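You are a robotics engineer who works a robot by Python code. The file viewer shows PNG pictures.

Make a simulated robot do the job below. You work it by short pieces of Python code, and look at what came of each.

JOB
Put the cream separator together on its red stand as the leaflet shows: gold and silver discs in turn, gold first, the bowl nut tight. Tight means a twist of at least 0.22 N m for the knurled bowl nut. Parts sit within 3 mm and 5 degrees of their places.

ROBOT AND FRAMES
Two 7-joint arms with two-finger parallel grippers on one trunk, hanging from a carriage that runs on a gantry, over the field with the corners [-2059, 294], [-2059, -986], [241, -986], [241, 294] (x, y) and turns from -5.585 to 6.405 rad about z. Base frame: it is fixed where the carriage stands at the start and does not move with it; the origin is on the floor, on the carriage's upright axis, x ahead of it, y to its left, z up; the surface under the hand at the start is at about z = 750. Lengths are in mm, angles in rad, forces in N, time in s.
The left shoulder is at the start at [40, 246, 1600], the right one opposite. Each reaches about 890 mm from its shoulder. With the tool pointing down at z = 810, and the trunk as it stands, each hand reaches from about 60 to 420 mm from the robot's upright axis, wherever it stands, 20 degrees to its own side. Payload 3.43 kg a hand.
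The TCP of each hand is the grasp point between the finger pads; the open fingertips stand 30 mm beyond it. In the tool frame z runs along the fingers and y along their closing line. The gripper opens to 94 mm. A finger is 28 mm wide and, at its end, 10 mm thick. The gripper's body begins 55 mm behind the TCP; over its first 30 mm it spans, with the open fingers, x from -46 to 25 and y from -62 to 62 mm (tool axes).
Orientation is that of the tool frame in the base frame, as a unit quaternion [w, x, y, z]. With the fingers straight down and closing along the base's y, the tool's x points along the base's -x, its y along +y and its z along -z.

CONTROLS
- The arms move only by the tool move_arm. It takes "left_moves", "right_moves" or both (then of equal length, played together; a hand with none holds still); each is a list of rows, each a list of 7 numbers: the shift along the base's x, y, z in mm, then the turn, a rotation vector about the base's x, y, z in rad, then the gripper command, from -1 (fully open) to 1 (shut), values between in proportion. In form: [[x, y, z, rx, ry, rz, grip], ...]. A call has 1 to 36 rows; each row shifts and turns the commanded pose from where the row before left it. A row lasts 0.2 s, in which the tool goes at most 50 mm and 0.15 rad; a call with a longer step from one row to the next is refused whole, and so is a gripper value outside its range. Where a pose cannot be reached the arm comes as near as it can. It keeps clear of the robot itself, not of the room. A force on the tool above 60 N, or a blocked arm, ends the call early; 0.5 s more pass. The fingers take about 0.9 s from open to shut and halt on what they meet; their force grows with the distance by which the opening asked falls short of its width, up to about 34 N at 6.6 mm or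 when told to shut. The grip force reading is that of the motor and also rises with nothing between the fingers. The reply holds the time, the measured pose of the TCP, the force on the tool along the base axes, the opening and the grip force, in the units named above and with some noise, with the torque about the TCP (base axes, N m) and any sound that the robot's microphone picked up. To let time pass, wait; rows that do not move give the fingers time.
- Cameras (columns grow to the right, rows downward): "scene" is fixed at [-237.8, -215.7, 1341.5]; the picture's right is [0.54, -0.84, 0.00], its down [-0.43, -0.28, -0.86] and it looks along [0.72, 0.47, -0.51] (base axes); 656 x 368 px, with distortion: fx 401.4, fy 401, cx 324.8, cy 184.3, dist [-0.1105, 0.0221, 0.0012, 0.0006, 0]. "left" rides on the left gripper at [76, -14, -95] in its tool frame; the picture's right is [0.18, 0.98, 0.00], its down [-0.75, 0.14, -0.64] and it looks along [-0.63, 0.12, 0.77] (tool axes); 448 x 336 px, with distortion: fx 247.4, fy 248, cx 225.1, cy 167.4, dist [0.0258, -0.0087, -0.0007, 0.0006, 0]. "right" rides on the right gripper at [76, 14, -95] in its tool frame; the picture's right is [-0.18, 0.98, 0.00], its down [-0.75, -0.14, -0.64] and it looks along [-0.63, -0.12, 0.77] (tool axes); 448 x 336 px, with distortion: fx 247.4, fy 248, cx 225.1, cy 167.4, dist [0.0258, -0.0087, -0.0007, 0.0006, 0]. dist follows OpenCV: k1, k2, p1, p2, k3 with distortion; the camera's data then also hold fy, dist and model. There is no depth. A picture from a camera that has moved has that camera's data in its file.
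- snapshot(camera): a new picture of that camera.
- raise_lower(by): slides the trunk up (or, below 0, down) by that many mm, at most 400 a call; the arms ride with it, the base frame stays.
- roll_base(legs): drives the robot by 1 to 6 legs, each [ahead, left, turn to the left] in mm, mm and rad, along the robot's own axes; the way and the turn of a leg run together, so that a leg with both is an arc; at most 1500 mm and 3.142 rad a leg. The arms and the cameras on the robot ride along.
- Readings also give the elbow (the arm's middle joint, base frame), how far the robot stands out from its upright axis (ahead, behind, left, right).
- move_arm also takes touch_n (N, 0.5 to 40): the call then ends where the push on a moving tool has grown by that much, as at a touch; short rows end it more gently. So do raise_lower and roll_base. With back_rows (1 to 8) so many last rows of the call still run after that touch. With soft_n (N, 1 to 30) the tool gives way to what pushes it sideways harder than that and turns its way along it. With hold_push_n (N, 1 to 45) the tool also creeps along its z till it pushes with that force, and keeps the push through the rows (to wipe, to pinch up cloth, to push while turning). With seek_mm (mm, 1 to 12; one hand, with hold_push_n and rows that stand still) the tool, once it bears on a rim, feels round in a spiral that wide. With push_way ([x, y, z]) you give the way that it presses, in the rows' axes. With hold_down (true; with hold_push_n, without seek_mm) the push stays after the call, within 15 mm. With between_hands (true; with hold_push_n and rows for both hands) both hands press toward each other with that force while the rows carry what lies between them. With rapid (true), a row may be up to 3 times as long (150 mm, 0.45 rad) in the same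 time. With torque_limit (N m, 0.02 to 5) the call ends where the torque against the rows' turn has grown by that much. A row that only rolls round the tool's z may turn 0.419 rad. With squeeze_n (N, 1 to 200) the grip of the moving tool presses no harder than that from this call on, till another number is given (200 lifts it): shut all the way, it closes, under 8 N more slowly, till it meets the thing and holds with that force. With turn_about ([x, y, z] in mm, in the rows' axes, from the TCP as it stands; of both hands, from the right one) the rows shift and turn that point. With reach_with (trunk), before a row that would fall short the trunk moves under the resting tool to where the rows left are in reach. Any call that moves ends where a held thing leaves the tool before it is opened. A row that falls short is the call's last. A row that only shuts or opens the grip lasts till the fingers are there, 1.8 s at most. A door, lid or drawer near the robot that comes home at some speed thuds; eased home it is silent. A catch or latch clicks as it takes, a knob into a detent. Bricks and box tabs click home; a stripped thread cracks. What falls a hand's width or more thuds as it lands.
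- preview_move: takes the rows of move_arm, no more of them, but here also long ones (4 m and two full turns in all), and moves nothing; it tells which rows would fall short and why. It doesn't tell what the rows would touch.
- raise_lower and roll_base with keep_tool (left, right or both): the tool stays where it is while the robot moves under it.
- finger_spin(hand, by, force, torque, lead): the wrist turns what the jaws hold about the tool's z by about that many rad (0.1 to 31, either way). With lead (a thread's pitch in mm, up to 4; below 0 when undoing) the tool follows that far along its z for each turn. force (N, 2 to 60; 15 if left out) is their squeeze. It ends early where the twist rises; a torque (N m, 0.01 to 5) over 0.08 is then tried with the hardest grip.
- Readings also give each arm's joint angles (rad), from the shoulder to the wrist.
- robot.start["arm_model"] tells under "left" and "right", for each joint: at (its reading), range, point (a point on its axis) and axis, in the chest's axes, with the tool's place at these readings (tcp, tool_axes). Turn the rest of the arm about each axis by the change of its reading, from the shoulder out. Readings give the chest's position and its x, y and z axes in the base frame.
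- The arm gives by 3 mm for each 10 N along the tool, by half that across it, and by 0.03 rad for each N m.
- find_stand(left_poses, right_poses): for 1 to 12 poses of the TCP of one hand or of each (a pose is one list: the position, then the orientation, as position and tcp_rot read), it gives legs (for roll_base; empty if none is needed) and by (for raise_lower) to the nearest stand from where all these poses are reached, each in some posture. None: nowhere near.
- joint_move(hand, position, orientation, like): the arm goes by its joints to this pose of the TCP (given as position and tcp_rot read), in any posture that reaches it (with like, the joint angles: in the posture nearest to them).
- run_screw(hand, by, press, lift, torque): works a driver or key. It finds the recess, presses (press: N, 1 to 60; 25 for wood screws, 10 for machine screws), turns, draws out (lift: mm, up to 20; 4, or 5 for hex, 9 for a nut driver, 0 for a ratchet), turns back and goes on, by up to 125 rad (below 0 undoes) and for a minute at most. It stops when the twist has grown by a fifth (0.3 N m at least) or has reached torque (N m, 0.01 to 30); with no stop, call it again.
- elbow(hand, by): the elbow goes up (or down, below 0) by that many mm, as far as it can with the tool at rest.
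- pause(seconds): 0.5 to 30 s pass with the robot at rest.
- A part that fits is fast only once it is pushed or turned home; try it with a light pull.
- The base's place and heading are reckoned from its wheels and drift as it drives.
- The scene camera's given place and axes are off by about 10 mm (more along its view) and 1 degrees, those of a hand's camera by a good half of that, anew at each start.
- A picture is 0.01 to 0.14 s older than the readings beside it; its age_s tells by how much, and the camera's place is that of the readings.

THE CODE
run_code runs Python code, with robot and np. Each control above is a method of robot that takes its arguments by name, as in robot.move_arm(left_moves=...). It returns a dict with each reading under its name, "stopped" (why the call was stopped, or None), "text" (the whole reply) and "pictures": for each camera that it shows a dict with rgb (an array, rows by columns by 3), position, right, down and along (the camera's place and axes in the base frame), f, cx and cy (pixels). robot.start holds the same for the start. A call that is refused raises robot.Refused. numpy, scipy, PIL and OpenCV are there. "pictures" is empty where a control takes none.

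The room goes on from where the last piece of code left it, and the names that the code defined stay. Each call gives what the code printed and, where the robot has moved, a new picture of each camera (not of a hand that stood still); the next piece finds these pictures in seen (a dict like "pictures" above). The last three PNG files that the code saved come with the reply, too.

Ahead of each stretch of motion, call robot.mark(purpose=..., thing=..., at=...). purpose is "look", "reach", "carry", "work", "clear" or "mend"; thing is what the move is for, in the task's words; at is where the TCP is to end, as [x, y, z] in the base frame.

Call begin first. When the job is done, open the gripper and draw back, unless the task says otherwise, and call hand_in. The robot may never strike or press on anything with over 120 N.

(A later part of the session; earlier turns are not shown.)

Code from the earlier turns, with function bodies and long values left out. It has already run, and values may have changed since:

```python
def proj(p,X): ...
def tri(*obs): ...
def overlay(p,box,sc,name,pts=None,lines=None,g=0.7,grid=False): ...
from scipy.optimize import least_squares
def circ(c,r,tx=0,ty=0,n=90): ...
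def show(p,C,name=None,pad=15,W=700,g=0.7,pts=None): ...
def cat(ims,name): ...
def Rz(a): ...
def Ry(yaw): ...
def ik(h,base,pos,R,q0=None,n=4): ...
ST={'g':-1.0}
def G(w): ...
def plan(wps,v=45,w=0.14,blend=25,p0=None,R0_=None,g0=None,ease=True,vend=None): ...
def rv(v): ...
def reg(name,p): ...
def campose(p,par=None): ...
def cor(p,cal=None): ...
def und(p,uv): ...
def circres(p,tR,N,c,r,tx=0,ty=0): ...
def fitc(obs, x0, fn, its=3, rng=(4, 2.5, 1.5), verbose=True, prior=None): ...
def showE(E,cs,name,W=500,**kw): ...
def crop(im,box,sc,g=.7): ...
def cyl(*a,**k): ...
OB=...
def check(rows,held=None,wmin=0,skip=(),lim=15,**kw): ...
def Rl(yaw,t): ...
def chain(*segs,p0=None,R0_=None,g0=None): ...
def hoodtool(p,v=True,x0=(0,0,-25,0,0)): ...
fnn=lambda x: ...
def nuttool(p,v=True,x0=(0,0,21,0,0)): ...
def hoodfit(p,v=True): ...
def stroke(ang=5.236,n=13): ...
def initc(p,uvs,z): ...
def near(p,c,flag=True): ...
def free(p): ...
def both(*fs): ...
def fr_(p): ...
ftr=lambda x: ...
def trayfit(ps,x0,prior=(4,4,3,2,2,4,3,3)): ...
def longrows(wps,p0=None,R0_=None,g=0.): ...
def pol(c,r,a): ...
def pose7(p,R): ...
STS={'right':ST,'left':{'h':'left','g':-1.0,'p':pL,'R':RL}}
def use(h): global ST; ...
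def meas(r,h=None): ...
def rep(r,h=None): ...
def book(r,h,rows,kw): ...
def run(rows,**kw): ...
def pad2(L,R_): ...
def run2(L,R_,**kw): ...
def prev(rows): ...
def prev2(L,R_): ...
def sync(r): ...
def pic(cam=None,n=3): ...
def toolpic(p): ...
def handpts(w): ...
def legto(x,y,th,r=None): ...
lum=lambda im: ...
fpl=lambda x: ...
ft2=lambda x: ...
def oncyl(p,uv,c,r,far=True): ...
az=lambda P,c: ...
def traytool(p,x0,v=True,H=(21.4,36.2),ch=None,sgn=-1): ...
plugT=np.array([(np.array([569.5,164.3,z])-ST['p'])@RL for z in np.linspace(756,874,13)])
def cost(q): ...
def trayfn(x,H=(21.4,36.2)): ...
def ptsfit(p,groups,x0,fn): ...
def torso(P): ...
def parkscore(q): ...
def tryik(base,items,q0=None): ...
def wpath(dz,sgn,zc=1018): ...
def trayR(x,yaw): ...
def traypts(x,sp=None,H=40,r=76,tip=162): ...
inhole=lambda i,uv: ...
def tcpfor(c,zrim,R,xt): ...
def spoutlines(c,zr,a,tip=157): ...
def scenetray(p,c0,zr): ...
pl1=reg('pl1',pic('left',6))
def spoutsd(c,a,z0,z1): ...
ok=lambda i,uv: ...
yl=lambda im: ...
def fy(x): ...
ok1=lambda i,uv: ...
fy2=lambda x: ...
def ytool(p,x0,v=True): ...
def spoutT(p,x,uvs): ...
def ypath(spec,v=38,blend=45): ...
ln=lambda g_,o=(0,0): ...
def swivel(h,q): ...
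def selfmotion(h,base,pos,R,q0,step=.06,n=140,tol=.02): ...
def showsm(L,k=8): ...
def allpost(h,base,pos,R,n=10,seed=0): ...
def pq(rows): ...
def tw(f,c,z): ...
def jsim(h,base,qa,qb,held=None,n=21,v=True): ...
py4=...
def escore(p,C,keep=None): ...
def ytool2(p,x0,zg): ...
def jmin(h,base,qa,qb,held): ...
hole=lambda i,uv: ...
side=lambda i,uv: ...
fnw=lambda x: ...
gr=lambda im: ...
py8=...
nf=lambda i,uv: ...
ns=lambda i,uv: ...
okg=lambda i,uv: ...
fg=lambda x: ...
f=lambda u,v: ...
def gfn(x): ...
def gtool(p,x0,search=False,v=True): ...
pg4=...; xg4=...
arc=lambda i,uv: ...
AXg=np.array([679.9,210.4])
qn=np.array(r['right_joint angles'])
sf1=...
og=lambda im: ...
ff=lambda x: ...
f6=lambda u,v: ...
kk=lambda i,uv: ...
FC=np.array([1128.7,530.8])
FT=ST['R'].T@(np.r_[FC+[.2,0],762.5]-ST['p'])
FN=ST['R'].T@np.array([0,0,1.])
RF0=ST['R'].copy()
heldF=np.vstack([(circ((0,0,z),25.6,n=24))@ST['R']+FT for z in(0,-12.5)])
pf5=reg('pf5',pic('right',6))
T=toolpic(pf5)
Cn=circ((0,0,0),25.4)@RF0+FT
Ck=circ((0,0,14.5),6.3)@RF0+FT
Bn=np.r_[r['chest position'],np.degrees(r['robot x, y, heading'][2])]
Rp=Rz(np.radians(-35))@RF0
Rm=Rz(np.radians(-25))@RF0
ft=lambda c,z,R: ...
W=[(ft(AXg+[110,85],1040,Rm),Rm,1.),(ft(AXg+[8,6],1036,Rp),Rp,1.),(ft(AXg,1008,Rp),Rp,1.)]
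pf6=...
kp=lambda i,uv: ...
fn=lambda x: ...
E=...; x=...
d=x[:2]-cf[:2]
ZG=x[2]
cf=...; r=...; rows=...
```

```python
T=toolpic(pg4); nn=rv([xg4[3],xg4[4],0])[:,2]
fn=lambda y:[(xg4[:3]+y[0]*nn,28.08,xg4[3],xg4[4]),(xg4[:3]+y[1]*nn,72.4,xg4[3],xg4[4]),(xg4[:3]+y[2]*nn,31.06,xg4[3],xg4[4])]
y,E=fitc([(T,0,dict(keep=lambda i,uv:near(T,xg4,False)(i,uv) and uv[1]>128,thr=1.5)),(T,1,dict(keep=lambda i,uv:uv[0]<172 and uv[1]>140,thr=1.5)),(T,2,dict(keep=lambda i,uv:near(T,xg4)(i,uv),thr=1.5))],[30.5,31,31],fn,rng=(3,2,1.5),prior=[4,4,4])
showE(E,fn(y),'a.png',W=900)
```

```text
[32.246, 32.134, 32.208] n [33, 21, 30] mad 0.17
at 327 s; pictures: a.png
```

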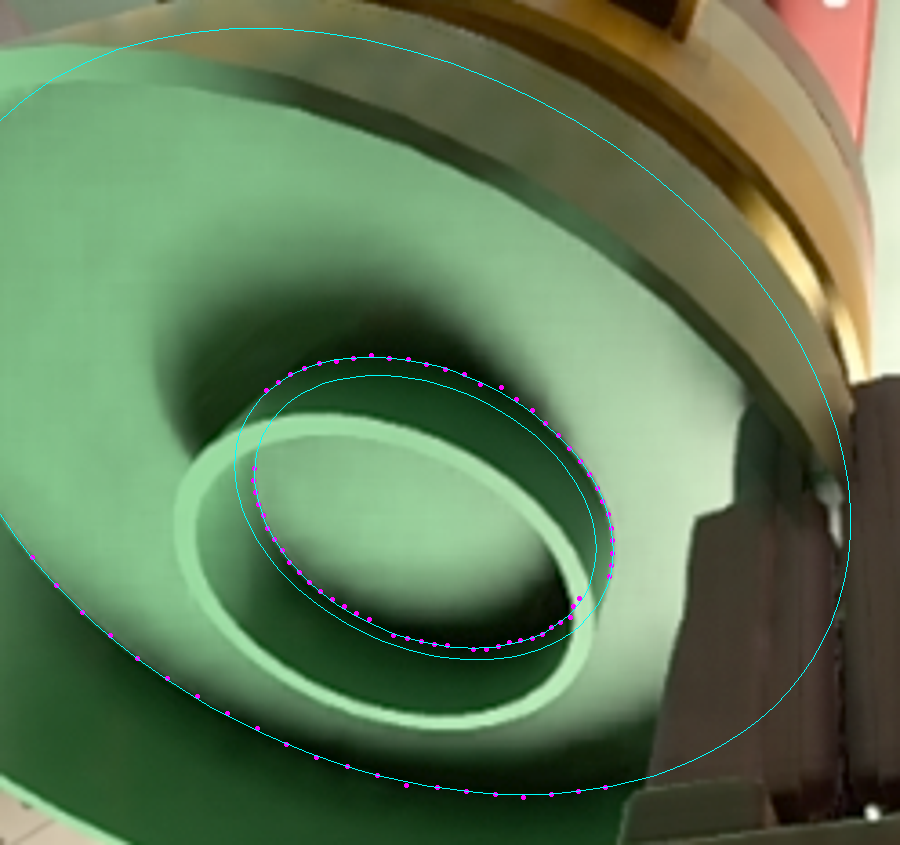

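```python
cat([crop(pf6['rgb'],(10,120,180,260),4.5,g=.8),crop(py8['rgb'],(0,30,130,200),3.7,g=.8)],'a.png')
cat([crop(sf1['rgb'],(268,115,352,185),12,g=.7)],'b.png')
```

```text
at 327 s; pictures: a.png, b.png
```

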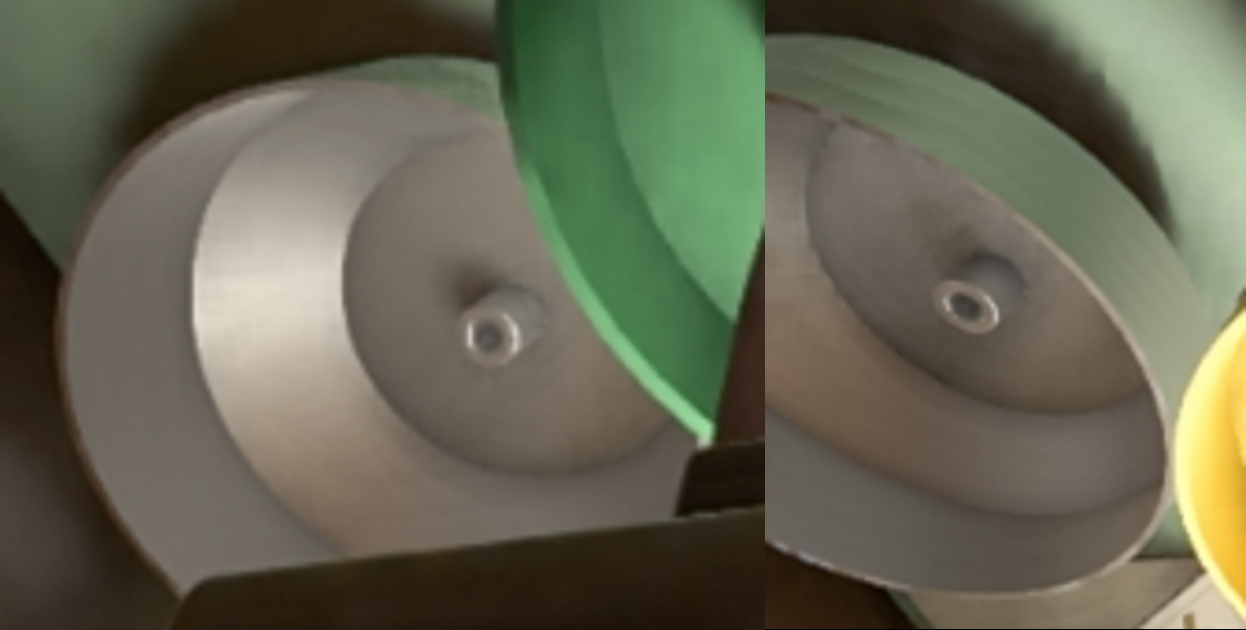

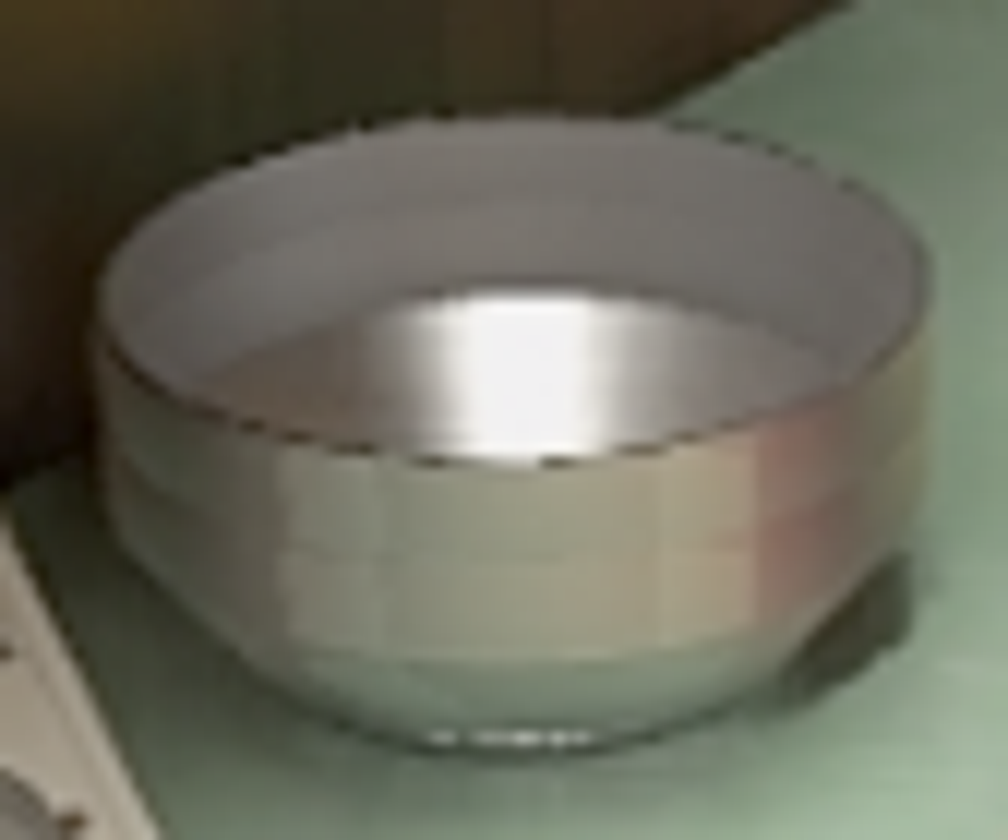

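```python
fa=lambda u,v:(10+u/4.5-.5,120+v/4.5-.5); fb=lambda u,v:((u-765)/3.7-.5,30+v/3.7-.5); fs=lambda u,v:(268+u/12-.5,115+v/12-.5)
print(tri((cor(pf6),*fa(488,338)),(cor(py8),*fb(965,307)),(cor(py4),83.3,132.2),(cor(pl1),134.3,92.3)))
ftk=lambda x:[((x[0],x[1],x[2]),x[3]),((x[0],x[1],x[4]),x[5]),((x[0],x[1],x[6]),x[7]),((x[0],x[1],x[8]),x[9]),((x[0],x[1],x[6]),x[9])]
G_={pf6['name']:(pf6,{0:[fa(*a) for a in[(55,330),(100,180),(300,77),(165,595)]],1:[fa(*a) for a in[(192,300),(240,150),(250,480),(340,550)]],2:[fa(*a) for a in[(343,280),(400,160),(420,425),(550,476)]],3:[fa(*a) for a in[(460,338),(488,310),(517,338),(490,366)]],4:[fa(*a) for a in[(520,284),(547,310)]]}),
    'b':(py8,{0:[fb(*a) for a in[(770,92),(1000,200),(1168,440),(1010,594),(790,555)]],1:[fb(*a) for a in[(1040,514),(870,470),(1150,490)]],2:[fb(*a) for a in[(806,200),(900,365),(1060,413)]],3:[fb(*a) for a in[(932,300),(960,280),(998,315),(972,334)]],4:[fb(*a) for a in[(990,253),(1027,280)]]}),
    's':(sf1,{0:[fs(*a) for a in[(98,305),(520,113),(932,275),(520,464)]],1:[fs(*a) for a in[(500,288),(300,335),(750,330)]]})}
def res_(x):
    cs=ftk(x); return np.concatenate([circres(p,campose(p),und(p,uv),np.array(cs[i][0]),*cs[i][1:]) for p,g in G_.values() for i,uv in g.items()])
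so=least_squares(res_,[662,448,851,102,795,99,758,65,784,11],loss='soft_l1'); xk=so.x; print(xk.round(1).tolist(),np.std(so.fun))
cat([show(p,[circ(*c) for c in ftk(xk)],W=480) for p,g in G_.values()],'a.png')
```

```text
(array([663.4, 450.6, 782.1]), [0.8, 1.7, 3.7, 4.3])
[663.6, 449.1, 851.1, 104.8, 798.2, 101.7, 757.8, 71.3, 784.2, 11.7] 0.6860290013903987
at 327 s; pictures: a.png
```

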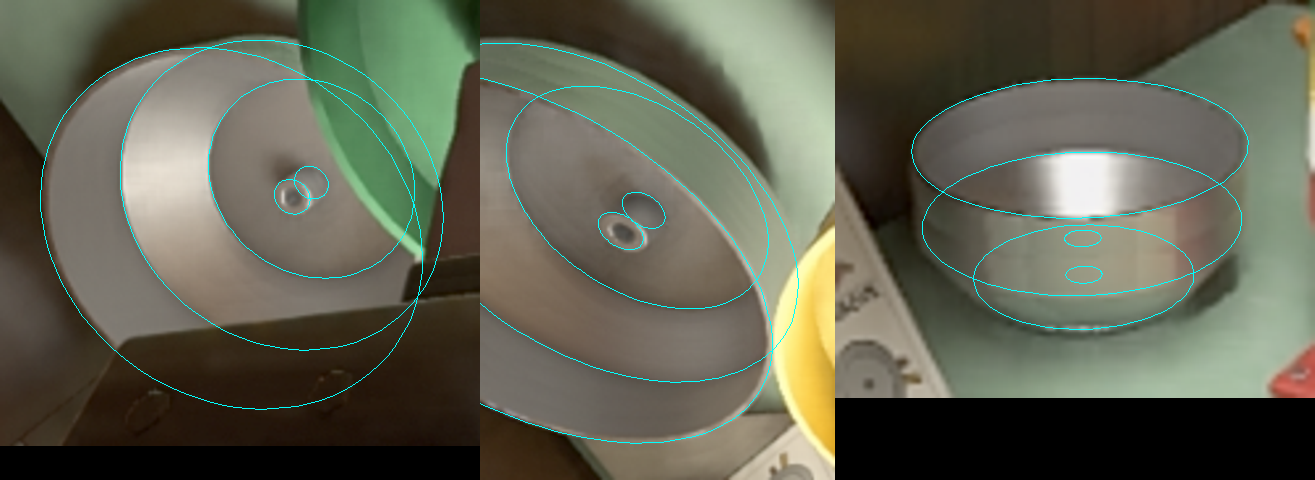

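```python
TC=np.array(xk[:2]); AXg=np.array([680.6,210.7])
OB['float']=cyl(AXg,25.6,968,981); OB['knob']=cyl(AXg,6.5,981,997)
p=ST['p']; R=ST['R']; go=G(24); g42=G(42)
rows=[[0,0,0,0,0,0,go]]+plan([(p+[0,0,26],R,go),((680,213,1078),Ry(160),g42)],v=22,w=.13,blend=10,g0=go)
print(len(rows),check(rows[1:],g0=go,lim=12))
if prev(rows):
    robot.mark(purpose='clear',thing='orange float',at=[680,213,1078])
    r=run(rows,squeeze_n=200)
    pf8=reg('pf8',pic('right',6)); sf8=reg('sf8',pic('scene',8))
    C=[circ((*AXg,1000.4),75.3),circ((*AXg,986.2),28.08),circ((*AXg,981),25.4)]
    overlay(pf8,(60,0,400,260),3.2,'b.png',lines=[proj(cor(pf8),c) for c in C],g=.7)
    cat([crop(sf8['rgb'],(345,60,435,150),10,g=.9)],'a.png')
```

```text
('finger', 'gin') (4.8, 1, [676.0, 213.0, 1020.0])
    ('finger', 'knob') (5.3, 2, [676.0, 213.0, 1028.0])
    ('finger', 'float') (5.7, 1, [676.0, 213.0, 1020.0])
7 4.8
every row is in reach
r t 329.3 stop None tcp [ 680.5  212.9 1078.4] yaw 160.1 zax [-0.002, -0.004, -1.0] F [0.7, 0.1, 0.0] T [0.01, -0.02, -0.05] w 42.3 gf 0.1 q [-0.7, 1.58, -1.55, 2.15, 0.76, -0.43, 0.18] elbow [807.1, 394.4, 1540.6] chest 1561.1
  err [ 1.3 -0.2  0.9] [-0.0087, 0.0047, 0.0042]
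at 329 s; pictures: scene, right, b.png, a.png
```

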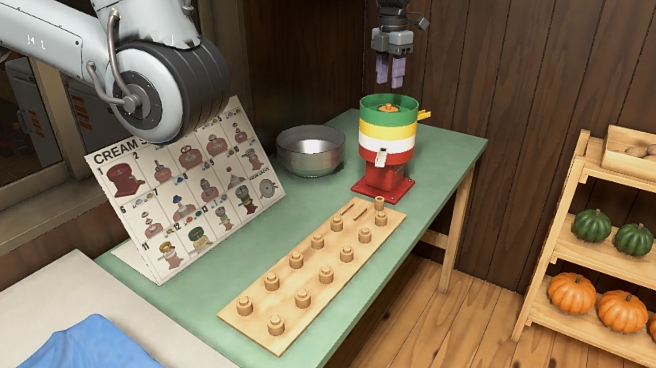

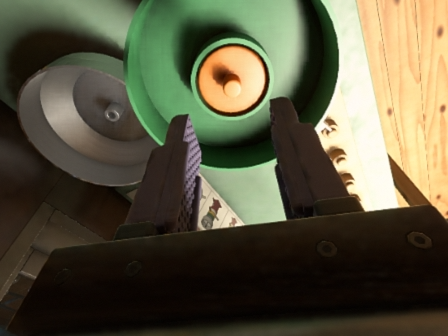

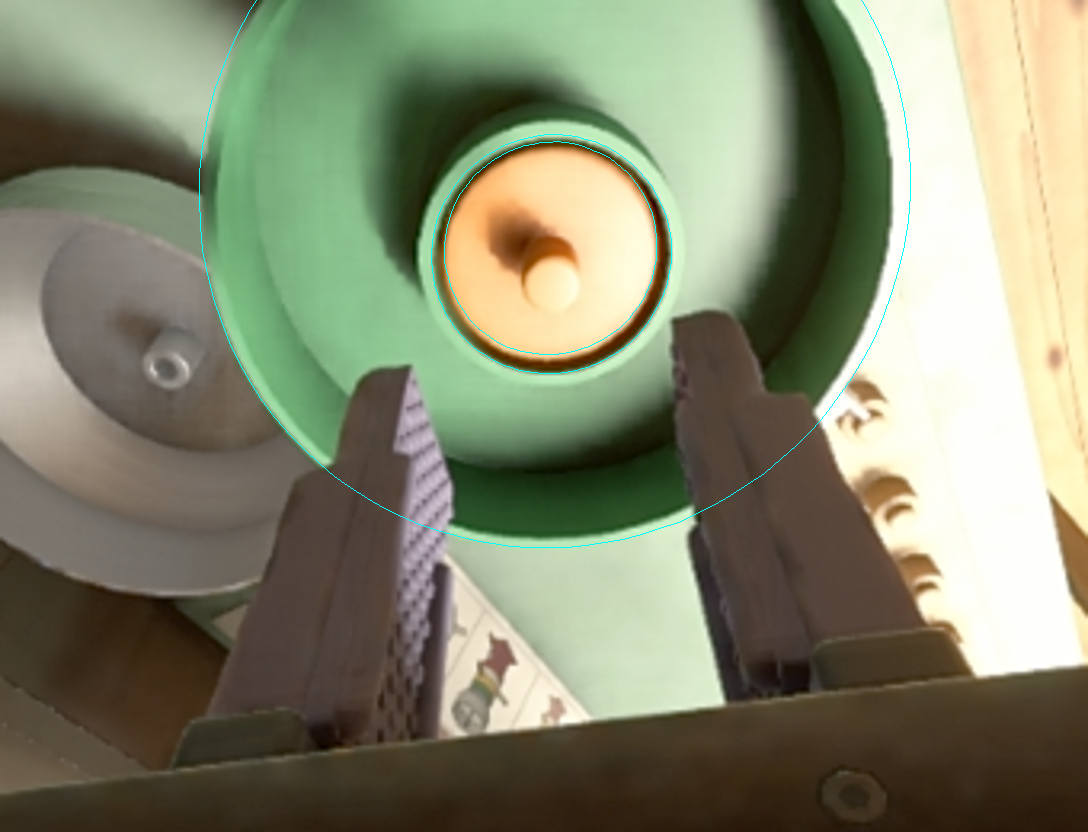

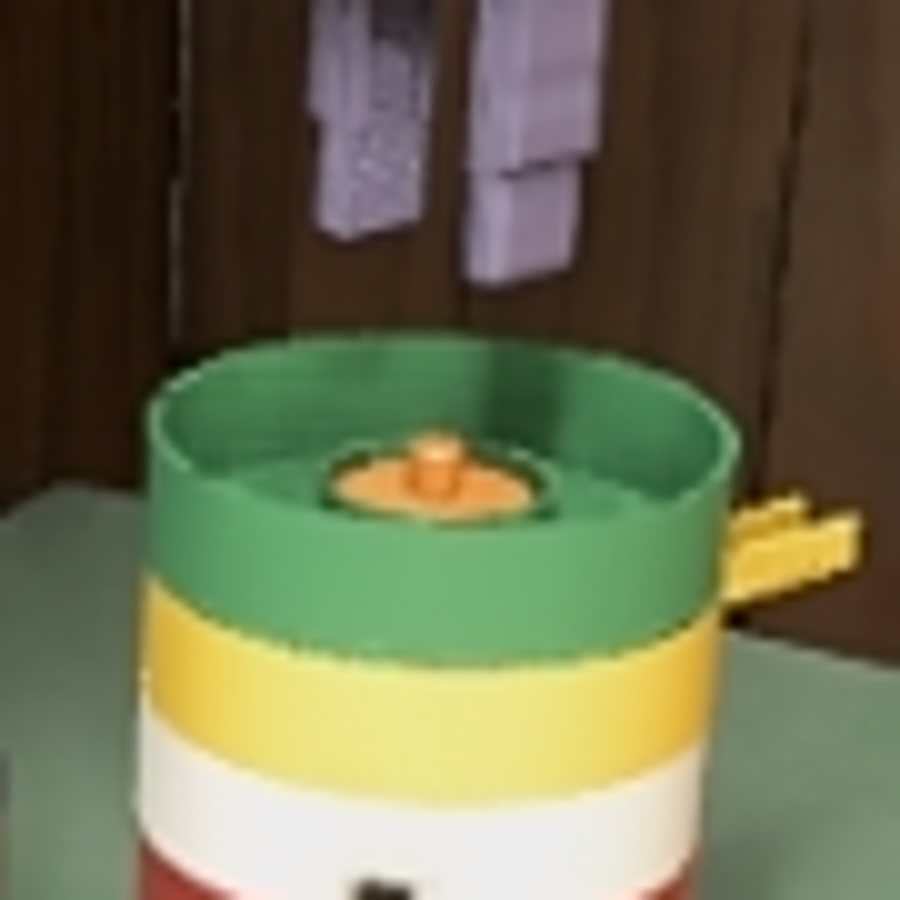

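```python
kp=lambda i,uv:(uv[1]<112 or 203<uv[0]<268 or uv[0]<155 or uv[0]>320)
fn=lambda x:[(x[:3],75.3),(x[:3],72.4),((x[0],x[1],x[2]-14.2),28.08),((x[0],x[1],x[2]-14.2),31.06),((x[3],x[4],x[5]),25.6),((x[3],x[4],x[5]+14.5),6.3)]
x,E=fitc([(pf8,0,dict(keep=lambda i,uv:kp(i,uv) and uv[0]<300)),(pf8,1,dict(keep=kp)),(pf8,2,dict()),(pf8,3,dict(thr=2)),(pf8,4,dict(pol=-1,ch=lambda im:im[...,0])),(pf8,5,dict(keep=lambda i,uv:uv[1]<90))],[*AXg,1000.4,*AXg,982],fn,rng=(2,1.5,1.2),prior=[3,3,3,3,3,3])
showE(E,fn(x),'a.png',W=800); AXt=x[:2].copy(); ZG=x[2]
for k in('tank','tanklow'): OB.pop(k,None)
OB['tank']=cyl(TC,105,797,851.5,ri=101); OB['tankcone']=cyl(TC,104,750,798,ri=72); OB['tankfloor']=cyl(TC,76,750,758); OB['boss']=cyl(TC,11.7,750,784.5)
Rt=Ry(160)
rows=plan([((672,330,1062),Rt,g42),((664,436,960),Rt,g42),((*TC,905),Rt,g42),((*TC,836),Rt,g42)],v=40,blend=40); print(len(rows),check(rows,lim=25),check(rows+[[0,0,-22,0,0,0,g42]]*2,lim=20))
if pq(rows+[[0,0,-22,0,0,0,g42]]*2)=='OK':
    robot.mark(purpose='reach',thing='tank',at=[float(TC[0]),float(TC[1]),792.])
    r=run(rows)
    pt1=reg('pt1',pic('right',6))
    overlay(pt1,(0,0,448,260),2.6,'b.png',lines=[proj(cor(pt1),circ(*c)) for c in ftk(xk)[1:]])
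```

```text
[679.984, 211.032, 999.307, 679.599, 211.394, 980.64] n [25, 37, 72, 72, 72, 37] mad 0.18
    ('finger', 'green') (21.6, 5, [672.0, 330.0, 1050.0])
    ('finger', 'boss') (23.5, 11, [664.0, 449.0, 836.0])
    ('finger', 'tankfloor') (4.0, 13, [664.0, 449.0, 792.0])
    ('finger', 'boss') (9.2, 13, [664.0, 449.0, 813.0])
    ('finger', 'table') (12.0, 13, [664.0, 449.0, 792.0])
    ('cam', 'tank') (14.5, 13, [664.0, 449.0, 792.0])
11 21.6 4.0
r t 332.0 stop None tcp [663.6 449.5 836.3] yaw 159.9 zax [-0.001, -0.002, -1.0] F [0.6, 0.3, 0.2] T [-0.01, 0.01, 0.01] w 42.3 gf 0.1 q [-0.18, 1.05, -1.07, 1.37, -0.27, -0.31, 0.41] elbow [748.9, 384.5, 1370.5] chest 1561.2
  err [-0.   1.1  0.8] [-0.0042, 0.002, -0.0046]
at 332 s; pictures: scene, right, a.png, b.png
```

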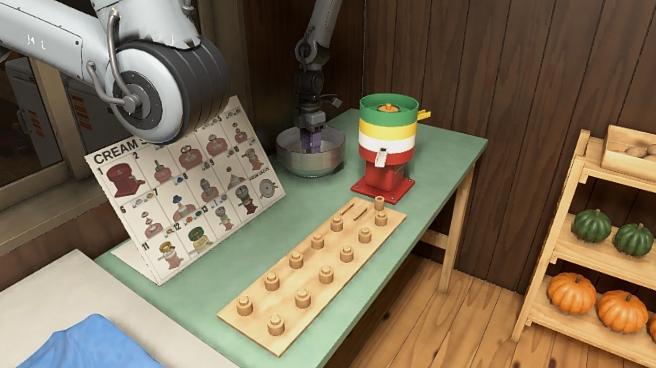

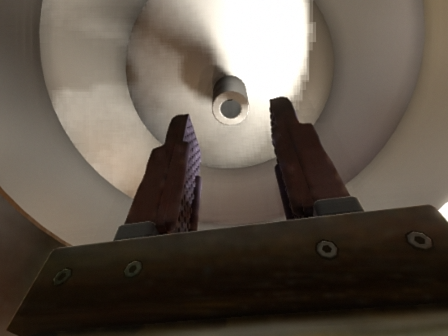

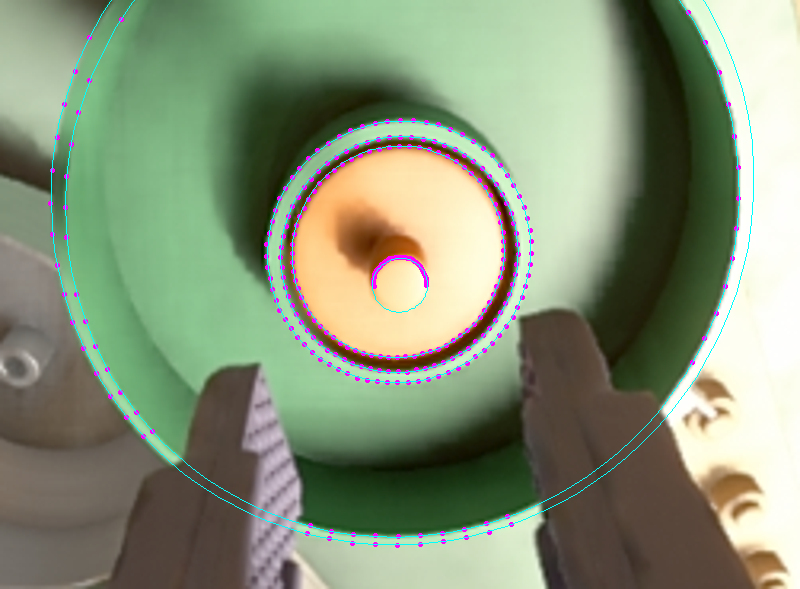

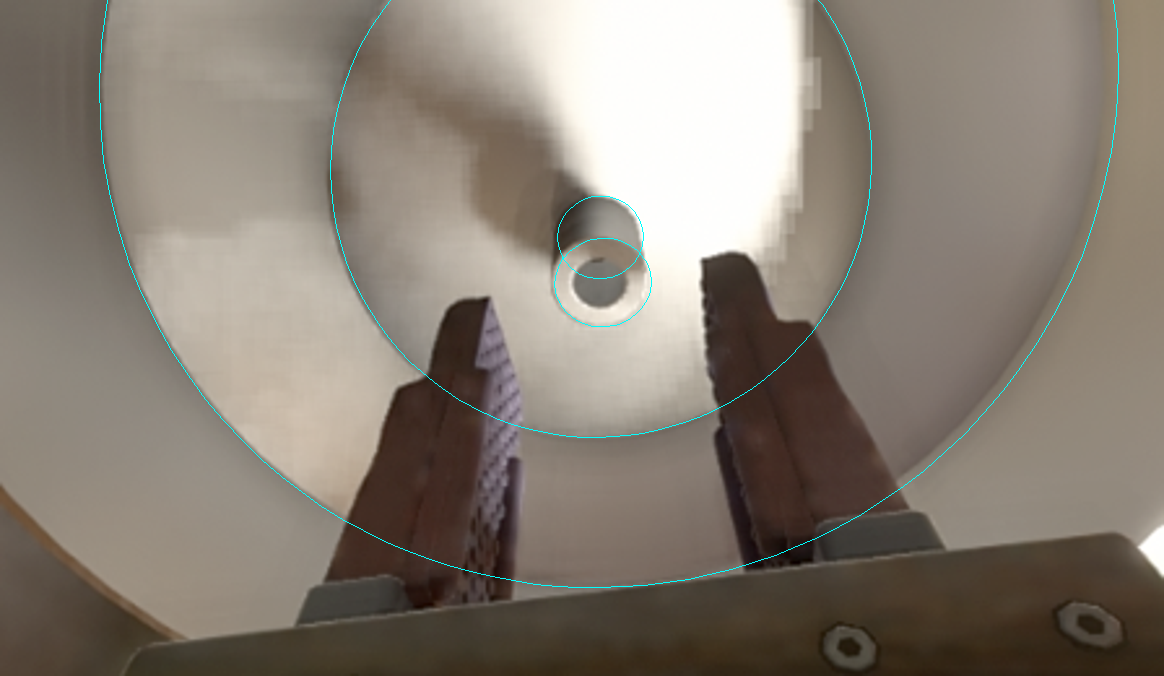

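```python
gr=lambda im:im.mean(2)
fb_=lambda x:[((x[0],x[1],x[2]),x[3]),((x[0],x[1],x[2]),x[4]),((x[0],x[1],x[5]),x[3]),((x[0],x[1],x[5]),x[6])]
xb,E=fitc([(pt1,0,dict(keep=lambda i,uv:uv[1]>100,thr=2)),(pt1,1,dict(pol=1,ch=gr)),(pt1,2,dict(keep=lambda i,uv:uv[1]<86,pol=1,ch=gr)),(pt1,3,dict(keep=lambda i,uv:uv[0]<150 or (uv[0]>315 and uv[1]<115) or 203<uv[0]<270,thr=1))],[*TC,784,11.2,6.5,758,70.5],fb_,rng=(2.5,1.5,1.2),prior=[3,3,1,1,1,1,2])
showE(E,fb_(xb),'a.png',W=900)
TC=xb[:2].copy(); gt=np.r_[TC,791.5]; g36=G(36)
d=gt-ST['p']; print(d)
```

```text
[664.493, 449.495, 784.357, 11.246, 6.585, 757.841, 71.475] n [48, 65, 29, 36] mad 0.20
[  0.9  -0.1 -44.8]
at 332 s; pictures: a.png
```

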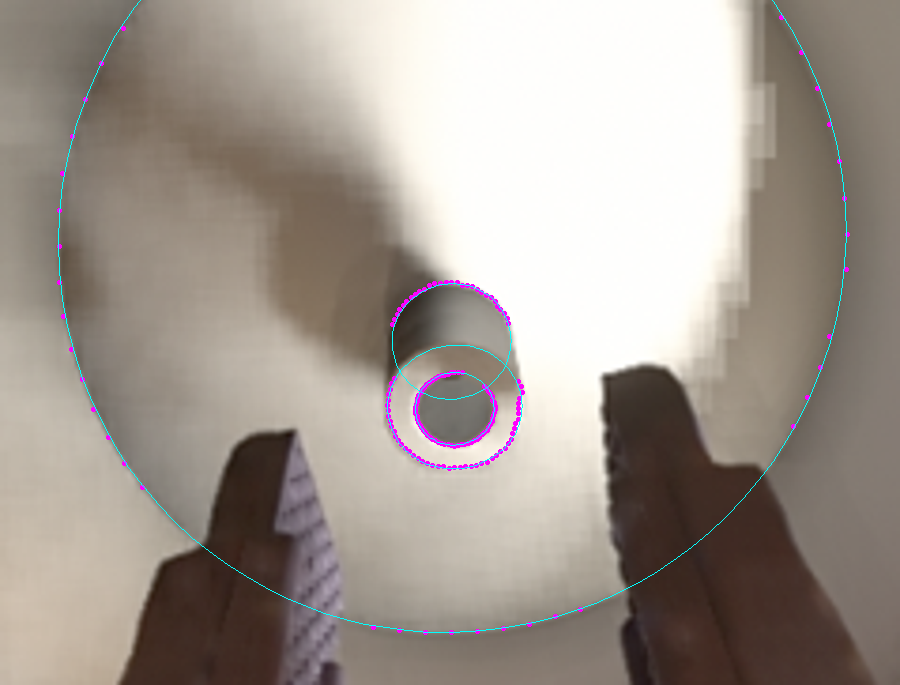

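```python
rows=plan([(gt+[0,0,24],Rt,g36),(gt+[0,0,.5],Rt,g36)],v=16,blend=6); print(len(rows),check(rows,lim=12))
if prev(rows):
    r=run(rows)
    if not r['stopped'] and abs(r['right_force'][2])<2.5:
        pt2=reg('pt2',pic('right',4))
        r=run([[0,0,0,0,0,0,1.]],squeeze_n=200)
        pt3=reg('pt3',pic('right',6)); st3=reg('st3',pic('scene',6))
        cat([crop(p_['rgb'],(130,30,340,230),3,g=.7) for p_ in(pt2,pt3)],'b.png')
```

```text
('finger', 'tankfloor') (4.0, 4, [664.0, 449.0, 792.0])
    ('finger', 'boss') (5.7, 7, [664.0, 449.0, 792.0])
4 4.0
every row is in reach
r t 333.3 stop None tcp [664.1 449.5 792.2] yaw 159.9 zax [0.002, 0.0, -1.0] F [-0.4, -0.7, 0.3] T [0.0, 0.01, -0.02] w 36.4 gf 0.0 q [-0.13, 0.91, -1.09, 1.14, -0.26, -0.25, 0.34] elbow [716.3, 377.6, 1331.6] chest 1561.1
  err [-1.  -0.   0.4] [0.0002, -0.0049, -0.0042]
r t 334.2 stop None tcp [664.3 449.4 791.9] yaw 159.8 zax [0.0, 0.002, -1.0] F [0.3, -1.0, 0.4] T [0.02, 0.0, 0.04] w 22.6 gf 33.9 q [-0.14, 0.91, -1.09, 1.14, -0.25, -0.24, 0.33] elbow [718.2, 375.9, 1330.1] chest 1561.1
  err [ 0.6 -0.1 -0.6] [0.004, 0.0042, -0.0014]
at 334 s; pictures: scene, right, b.png
```

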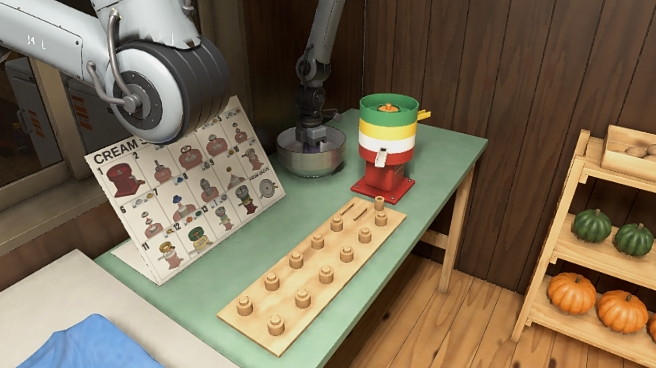

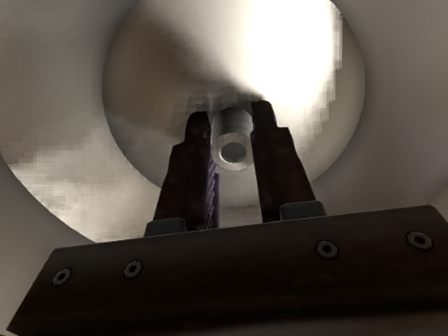

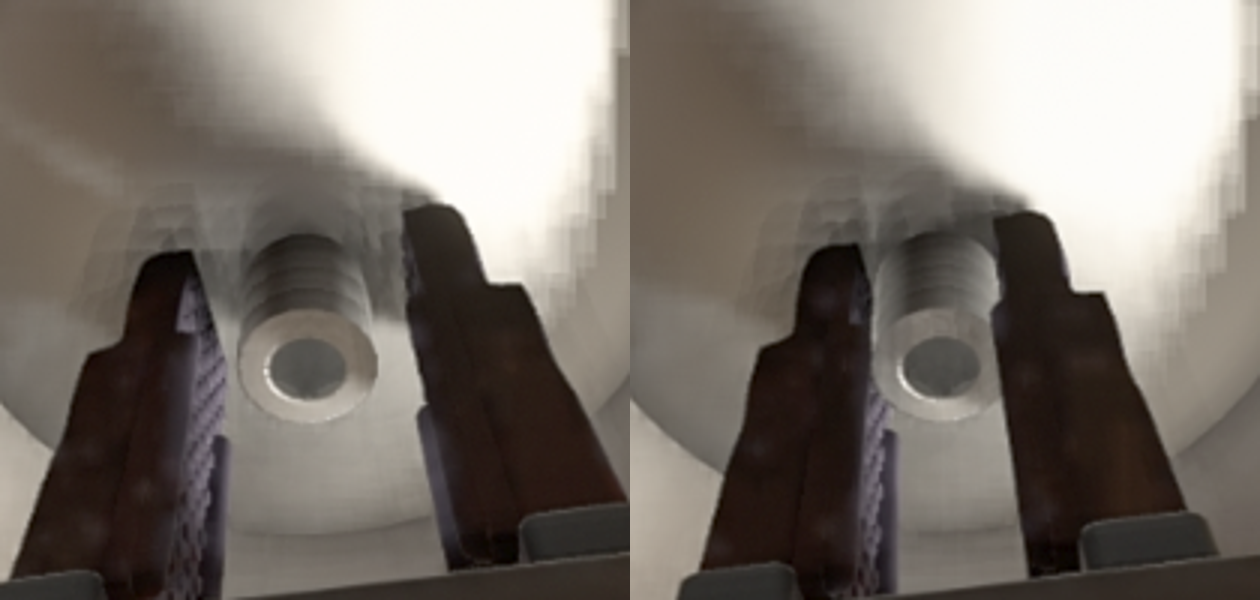

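```python
def tkfn(x):
    nn=rv([x[3],x[4],0])[:,2]; return [(x[:3],71.4,x[3],x[4]),(x[:3]-26.5*nn,11.25,x[3],x[4]),(x[:3]-26.5*nn,6.58,x[3],x[4]),(x[:3]-x[5]*nn,101.5,x[3],x[4])]
def tktool(p,x0,v=True):
    T=toolpic(p); ok=lambda i,uv:(uv[0]<152 or uv[0]>318 or 222<uv[0]<256 or uv[1]<95) and uv[1]<243-uv[0]*.11
    return fitc([(T,0,dict(keep=ok,thr=1)),(T,1,dict(keep=lambda i,uv:220<uv[0]<250,thr=1.5)),(T,2,dict(thr=2)),(T,3,dict(keep=ok,thr=1))],x0,tkfn,rng=(2.5,1.5,1.2),verbose=v,prior=[3,3,3,.04,.04,2])
xk3,E=tktool(pt3,[0,0,34,0,0,40.4]); imA=show(E[0][0],[circ(*c) for c in tkfn(xk3)],W=600,pts=np.vstack([e[2] for e in E]))
heldT=np.vstack([circ((0,0,34-z),rr,n=48) for z,rr in((-8.5,72),(-4,76),(20,90),(40,105),(65,105),(93,105))])
for k in('tank','tankcone','tankfloor','boss'): OB.pop(k,None)
p=ST['p']
rows=plan([(p+[0,0,40],Rt,1.),((666,438,960),Rt,1.),((669,400,1062),Rt,1.),((675,300,1078),Rt,1.),((*AXt,1066),Rt,1.)],v=38,blend=40); print(len(rows),check(rows,held=heldT,lim=30,skip=('table',)))
if pq(rows+[[0,0,-14,0,0,0,1.]]*2)=='OK':
    robot.mark(purpose='carry',thing='tank',at=[float(AXt[0]),float(AXt[1]),1038.])
    r=run(rows)
    pt4=reg('pt4',pic('right',6)); st4=reg('st4',pic('scene',8)); xk4,E=tktool(pt4,xk3)
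    cat([imA,show(E[0][0],[circ(*c) for c in tkfn(xk4)],W=600,pts=np.vstack([e[2] for e in E]))],'b.png')
    cat([crop(st4['rgb'],(335,35,445,145),9,g=.8)],'a.png')
```

```text
[-0.073, 0.065, 33.601, -0.001, -0.002, 38.612] n [41, 32, 72, 6] mad 0.23
    ('held', 'green') (19.3, 10, [671.0, 365.0, 1061.0])
14 19.3
r t 337.4 stop None tcp [ 680.   210.5 1065.6] yaw 160.1 zax [-0.003, 0.001, -1.0] F [-0.7, -0.4, -3.9] T [-0.02, 0.02, -0.03] w 21.8 gf 34.5 q [-0.71, 1.53, -1.53, 2.11, 0.76, -0.44, 0.18] elbow [809.0, 382.9, 1525.3] chest 1561.2
  err [ 0.1 -1.4 -0.9] [0.0022, 0.0052, 0.0047]
[-0.141, 0.144, 33.807, 0.005, -0.005, 38.448] n [41, 32, 57, 7] mad 0.13
at 337 s; pictures: scene, right, b.png, a.png
```

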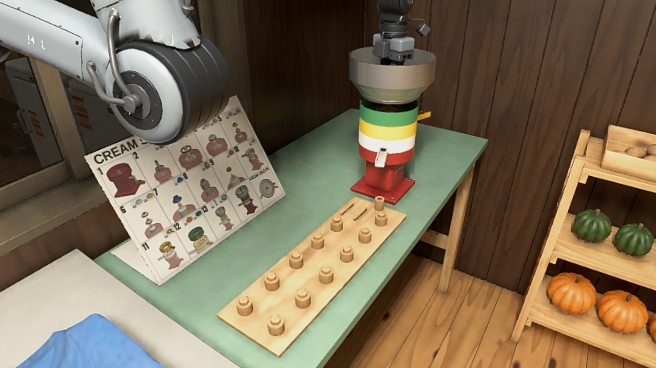

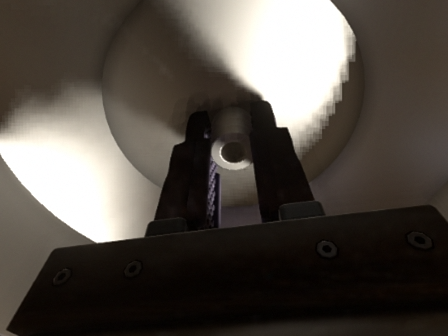

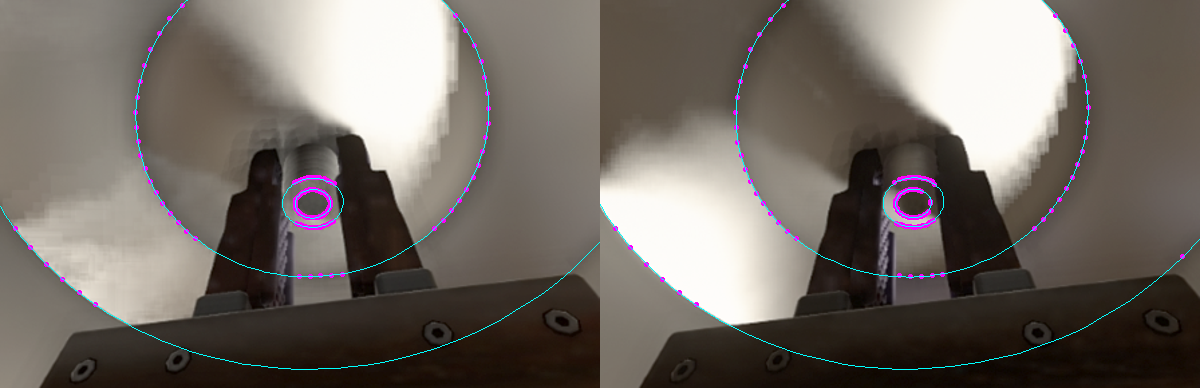

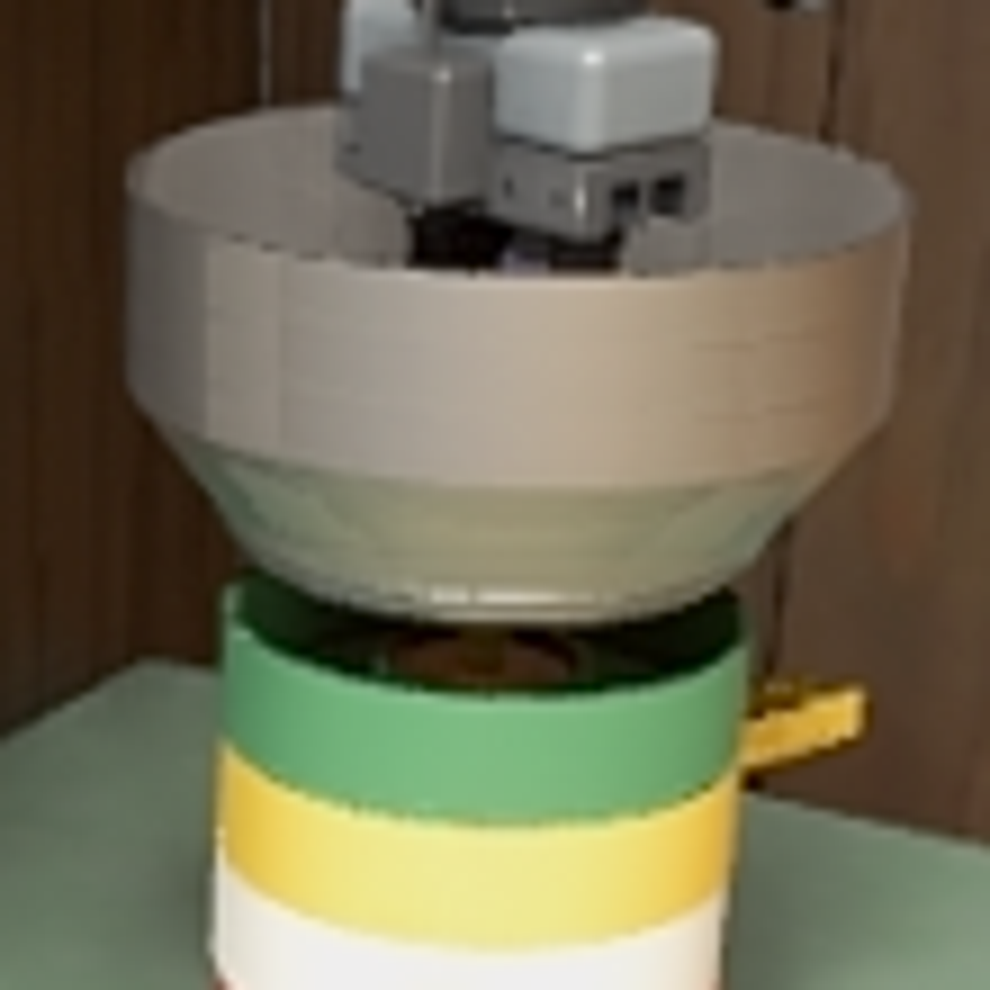

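```python
cw=ST['p']+ST['R']@(xk4[:3]+[0,0,8]); d=AXt-cw[:2]; print(cw,d,np.round(ST['R']@rv([xk4[3],xk4[4],0])[:,2],3).tolist())
rows=[[d[0],d[1],-8,0,0,0,1.],[0,0,-8,0,0,0,1.],[0,0,-4,0,0,0,1.]]+[[0,0,-1.5,0,0,0,1.]]*9
r=run(rows,touch_n=6)
pt5=reg('pt5',pic('right',6)); st5=reg('st5',pic('scene',8)); xk5,E=tktool(pt5,xk4)
cat([crop(st5['rgb'],(335,45,445,155),9,g=.8)],'a.png')
```

```text
[ 679.7  210.4 1023.8] [0.2 0.6] [-0.006, 0.007, -1.0]
r t 340.3 stop stopped in row 11 (right hand): the force on the tool changed by as much as was asked; the tcp [ 681.2  211.8 1038.9] yaw 160.2 zax [-0.005, 0.002, -1.0] F [0.3, -0.3, -3.8] T [-0.03, -0.05, 0.0] w 21.8 gf 33.8 q [-0.67, 1.48, -1.5, 2.04, 0.69, -0.44, 0.22] elbow [803.1, 374.0, 1510.4] chest 1561.1
  err [1.  0.8 6.8] [0.0012, 0.0026, 0.0009]
[-0.153, 0.121, 33.832, 0.004, -0.006, 38.579] n [41, 32, 58, 7] mad 0.12
at 340 s; pictures: scene, right, a.png
```

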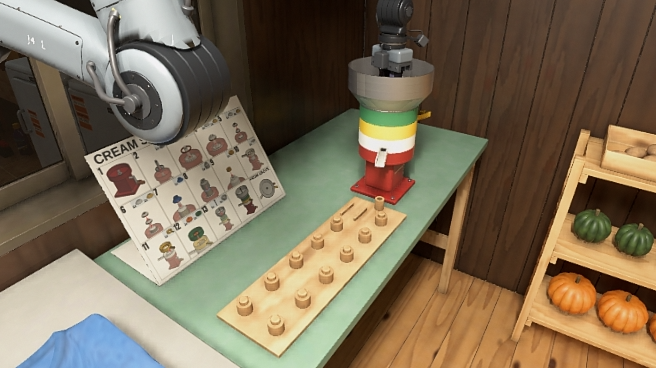

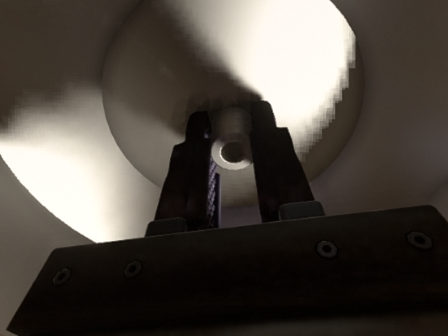

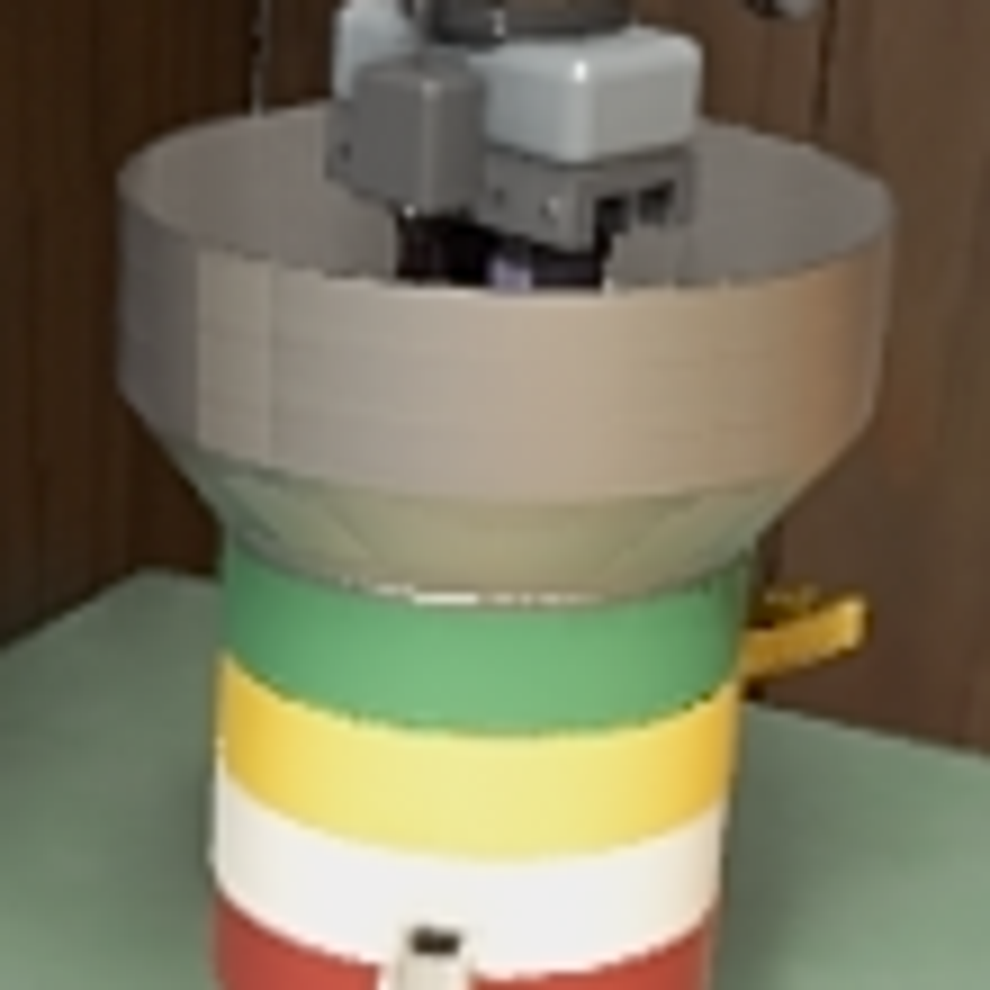

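```python
qL=np.array(r['left_joint angles']); print(STS['left']['p'],STS['left']['R']@(plugT[0]-plugT[-1]))
for b in[(237,110,1561,20),(237,110,1561,30),(237,60,1561,35),(237,110,1561,12),(200,110,1561,20)]:
    for yw in(b[3],b[3]-25):
        R=Rl(yw,15); o=[]; q=qL
        for z in(1112,1040,1002):
            p=np.r_[AXt,z]-R@plugT[0]; e,m,q,el=ik('left',np.array(b,float),p,R,q0=q,n=1); o.append((round(float(e),1),round(float(m),2)))
            if z==1112: q1=np.round(q,2).tolist(); e1=el.round().tolist()
        print(b,yw,o,q1,e1)
use('right'); p=ST['p']; R=ST['R']; go=G(36)
OB['tank']=cyl(AXt,105,1042,1097,ri=101); OB['tankcone']=cyl(AXt,104,997,1043,ri=72); OB['tankfloor']=cyl(AXt,76,995,1003.5); OB['boss']=cyl(AXt,11.5,1000,1030,ri=6.5)
rowsU=plan([(p+[0,0,40],R,go),((688,210,1130),R,go),((735,200,1172),R,go)],v=34,blend=20,p0=p-[0,0,2],g0=go)
print(len(rowsU),check(rowsU,p0=p-[0,0,2],g0=go,lim=20),pq([[0,0,-2,0,0,0,1.],[0,0,0,0,0,0,go]]+rowsU))
```

```text
[ -94.5  512.  1174. ] [  -0.5   -0.5 -118. ]
(237, 110, 1561, 20) 20 [(0.0, 0.03), (0.0, 0.08), (0.0, 0.07)] [0.54, -0.01, -1.02, 1.76, 0.6, -1.98, 0.45] [377.0, 390.0, 1278.0]
(237, 110, 1561, 20) -5 [(0.0, 0.06), (0.0, 0.04), (0.0, 0.02)] [0.48, -0.02, -0.96, 1.79, 0.74, -1.95, -0.16] [364.0, 383.0, 1270.0]
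(237, 110, 1561, 30) 30 [(21.8, 0.0), (22.2, 0.0), (20.9, 0.0)] [0.68, -0.1, -1.28, 1.63, 0.95, -2.01, 0.36] [369.0, 397.0, 1307.0]
(237, 110, 1561, 30) 5 [(19.0, 0.0), (25.0, 0.0), (22.6, 0.0)] [0.68, -0.1, -1.27, 1.64, 1.18, -2.01, -0.28] [368.0, 397.0, 1307.0]
(237, 60, 1561, 35) 35 [(24.3, 0.0), (25.9, 0.0), (24.4, 0.0)] [0.7, -0.1, -1.27, 1.6, 1.01, -2.01, 0.29] [348.0, 360.0, 1312.0]
(237, 60, 1561, 35) 10 [(22.3, 0.0), (29.8, 0.0), (26.6, 0.0)] [0.69, -0.1, -1.25, 1.61, 1.22, -2.01, -0.34] [346.0, 359.0, 1310.0]
(237, 110, 1561, 12) 12 [(0.0, 0.02), (0.0, 0.2), (0.0, 0.17)] [0.45, 0.1, -0.9, 1.9, 0.53, -1.99, 0.39] [384.0, 402.0, 1264.0]
(237, 110, 1561, 12) -13 [(0.0, 0.04), (0.0, 0.15), (0.0, 0.1)] [0.4, 0.08, -0.84, 1.92, 0.68, -1.97, -0.23] [373.0, 394.0, 1257.0]
(200, 110, 1561, 20) 20 [(0.0, 0.01), (1.6, 0.0), (2.6, 0.0)] [0.59, -0.09, -0.99, 1.61, 0.68, -1.93, 0.33] [360.0, 372.0, 1292.0]
(200, 110, 1561, 20) -5 [(0.0, 0.0), (13.5, 0.0), (14.3, 0.0)] [0.54, -0.1, -0.93, 1.63, 0.84, -1.91, -0.3] [351.0, 365.0, 1284.0]
    ('finger', 'tankfloor') (3.6, 1, [681.0, 212.0, 1037.0])
    ('finger', 'boss') (5.3, 1, [681.0, 212.0, 1039.0])
    ('cam', 'tank') (13.6, 1, [681.0, 212.0, 1037.0])
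    ('finger', 'knob') (14.5, 1, [681.0, 212.0, 1037.0])
6 3.6 OK
at 340 s; pictures: scene
```

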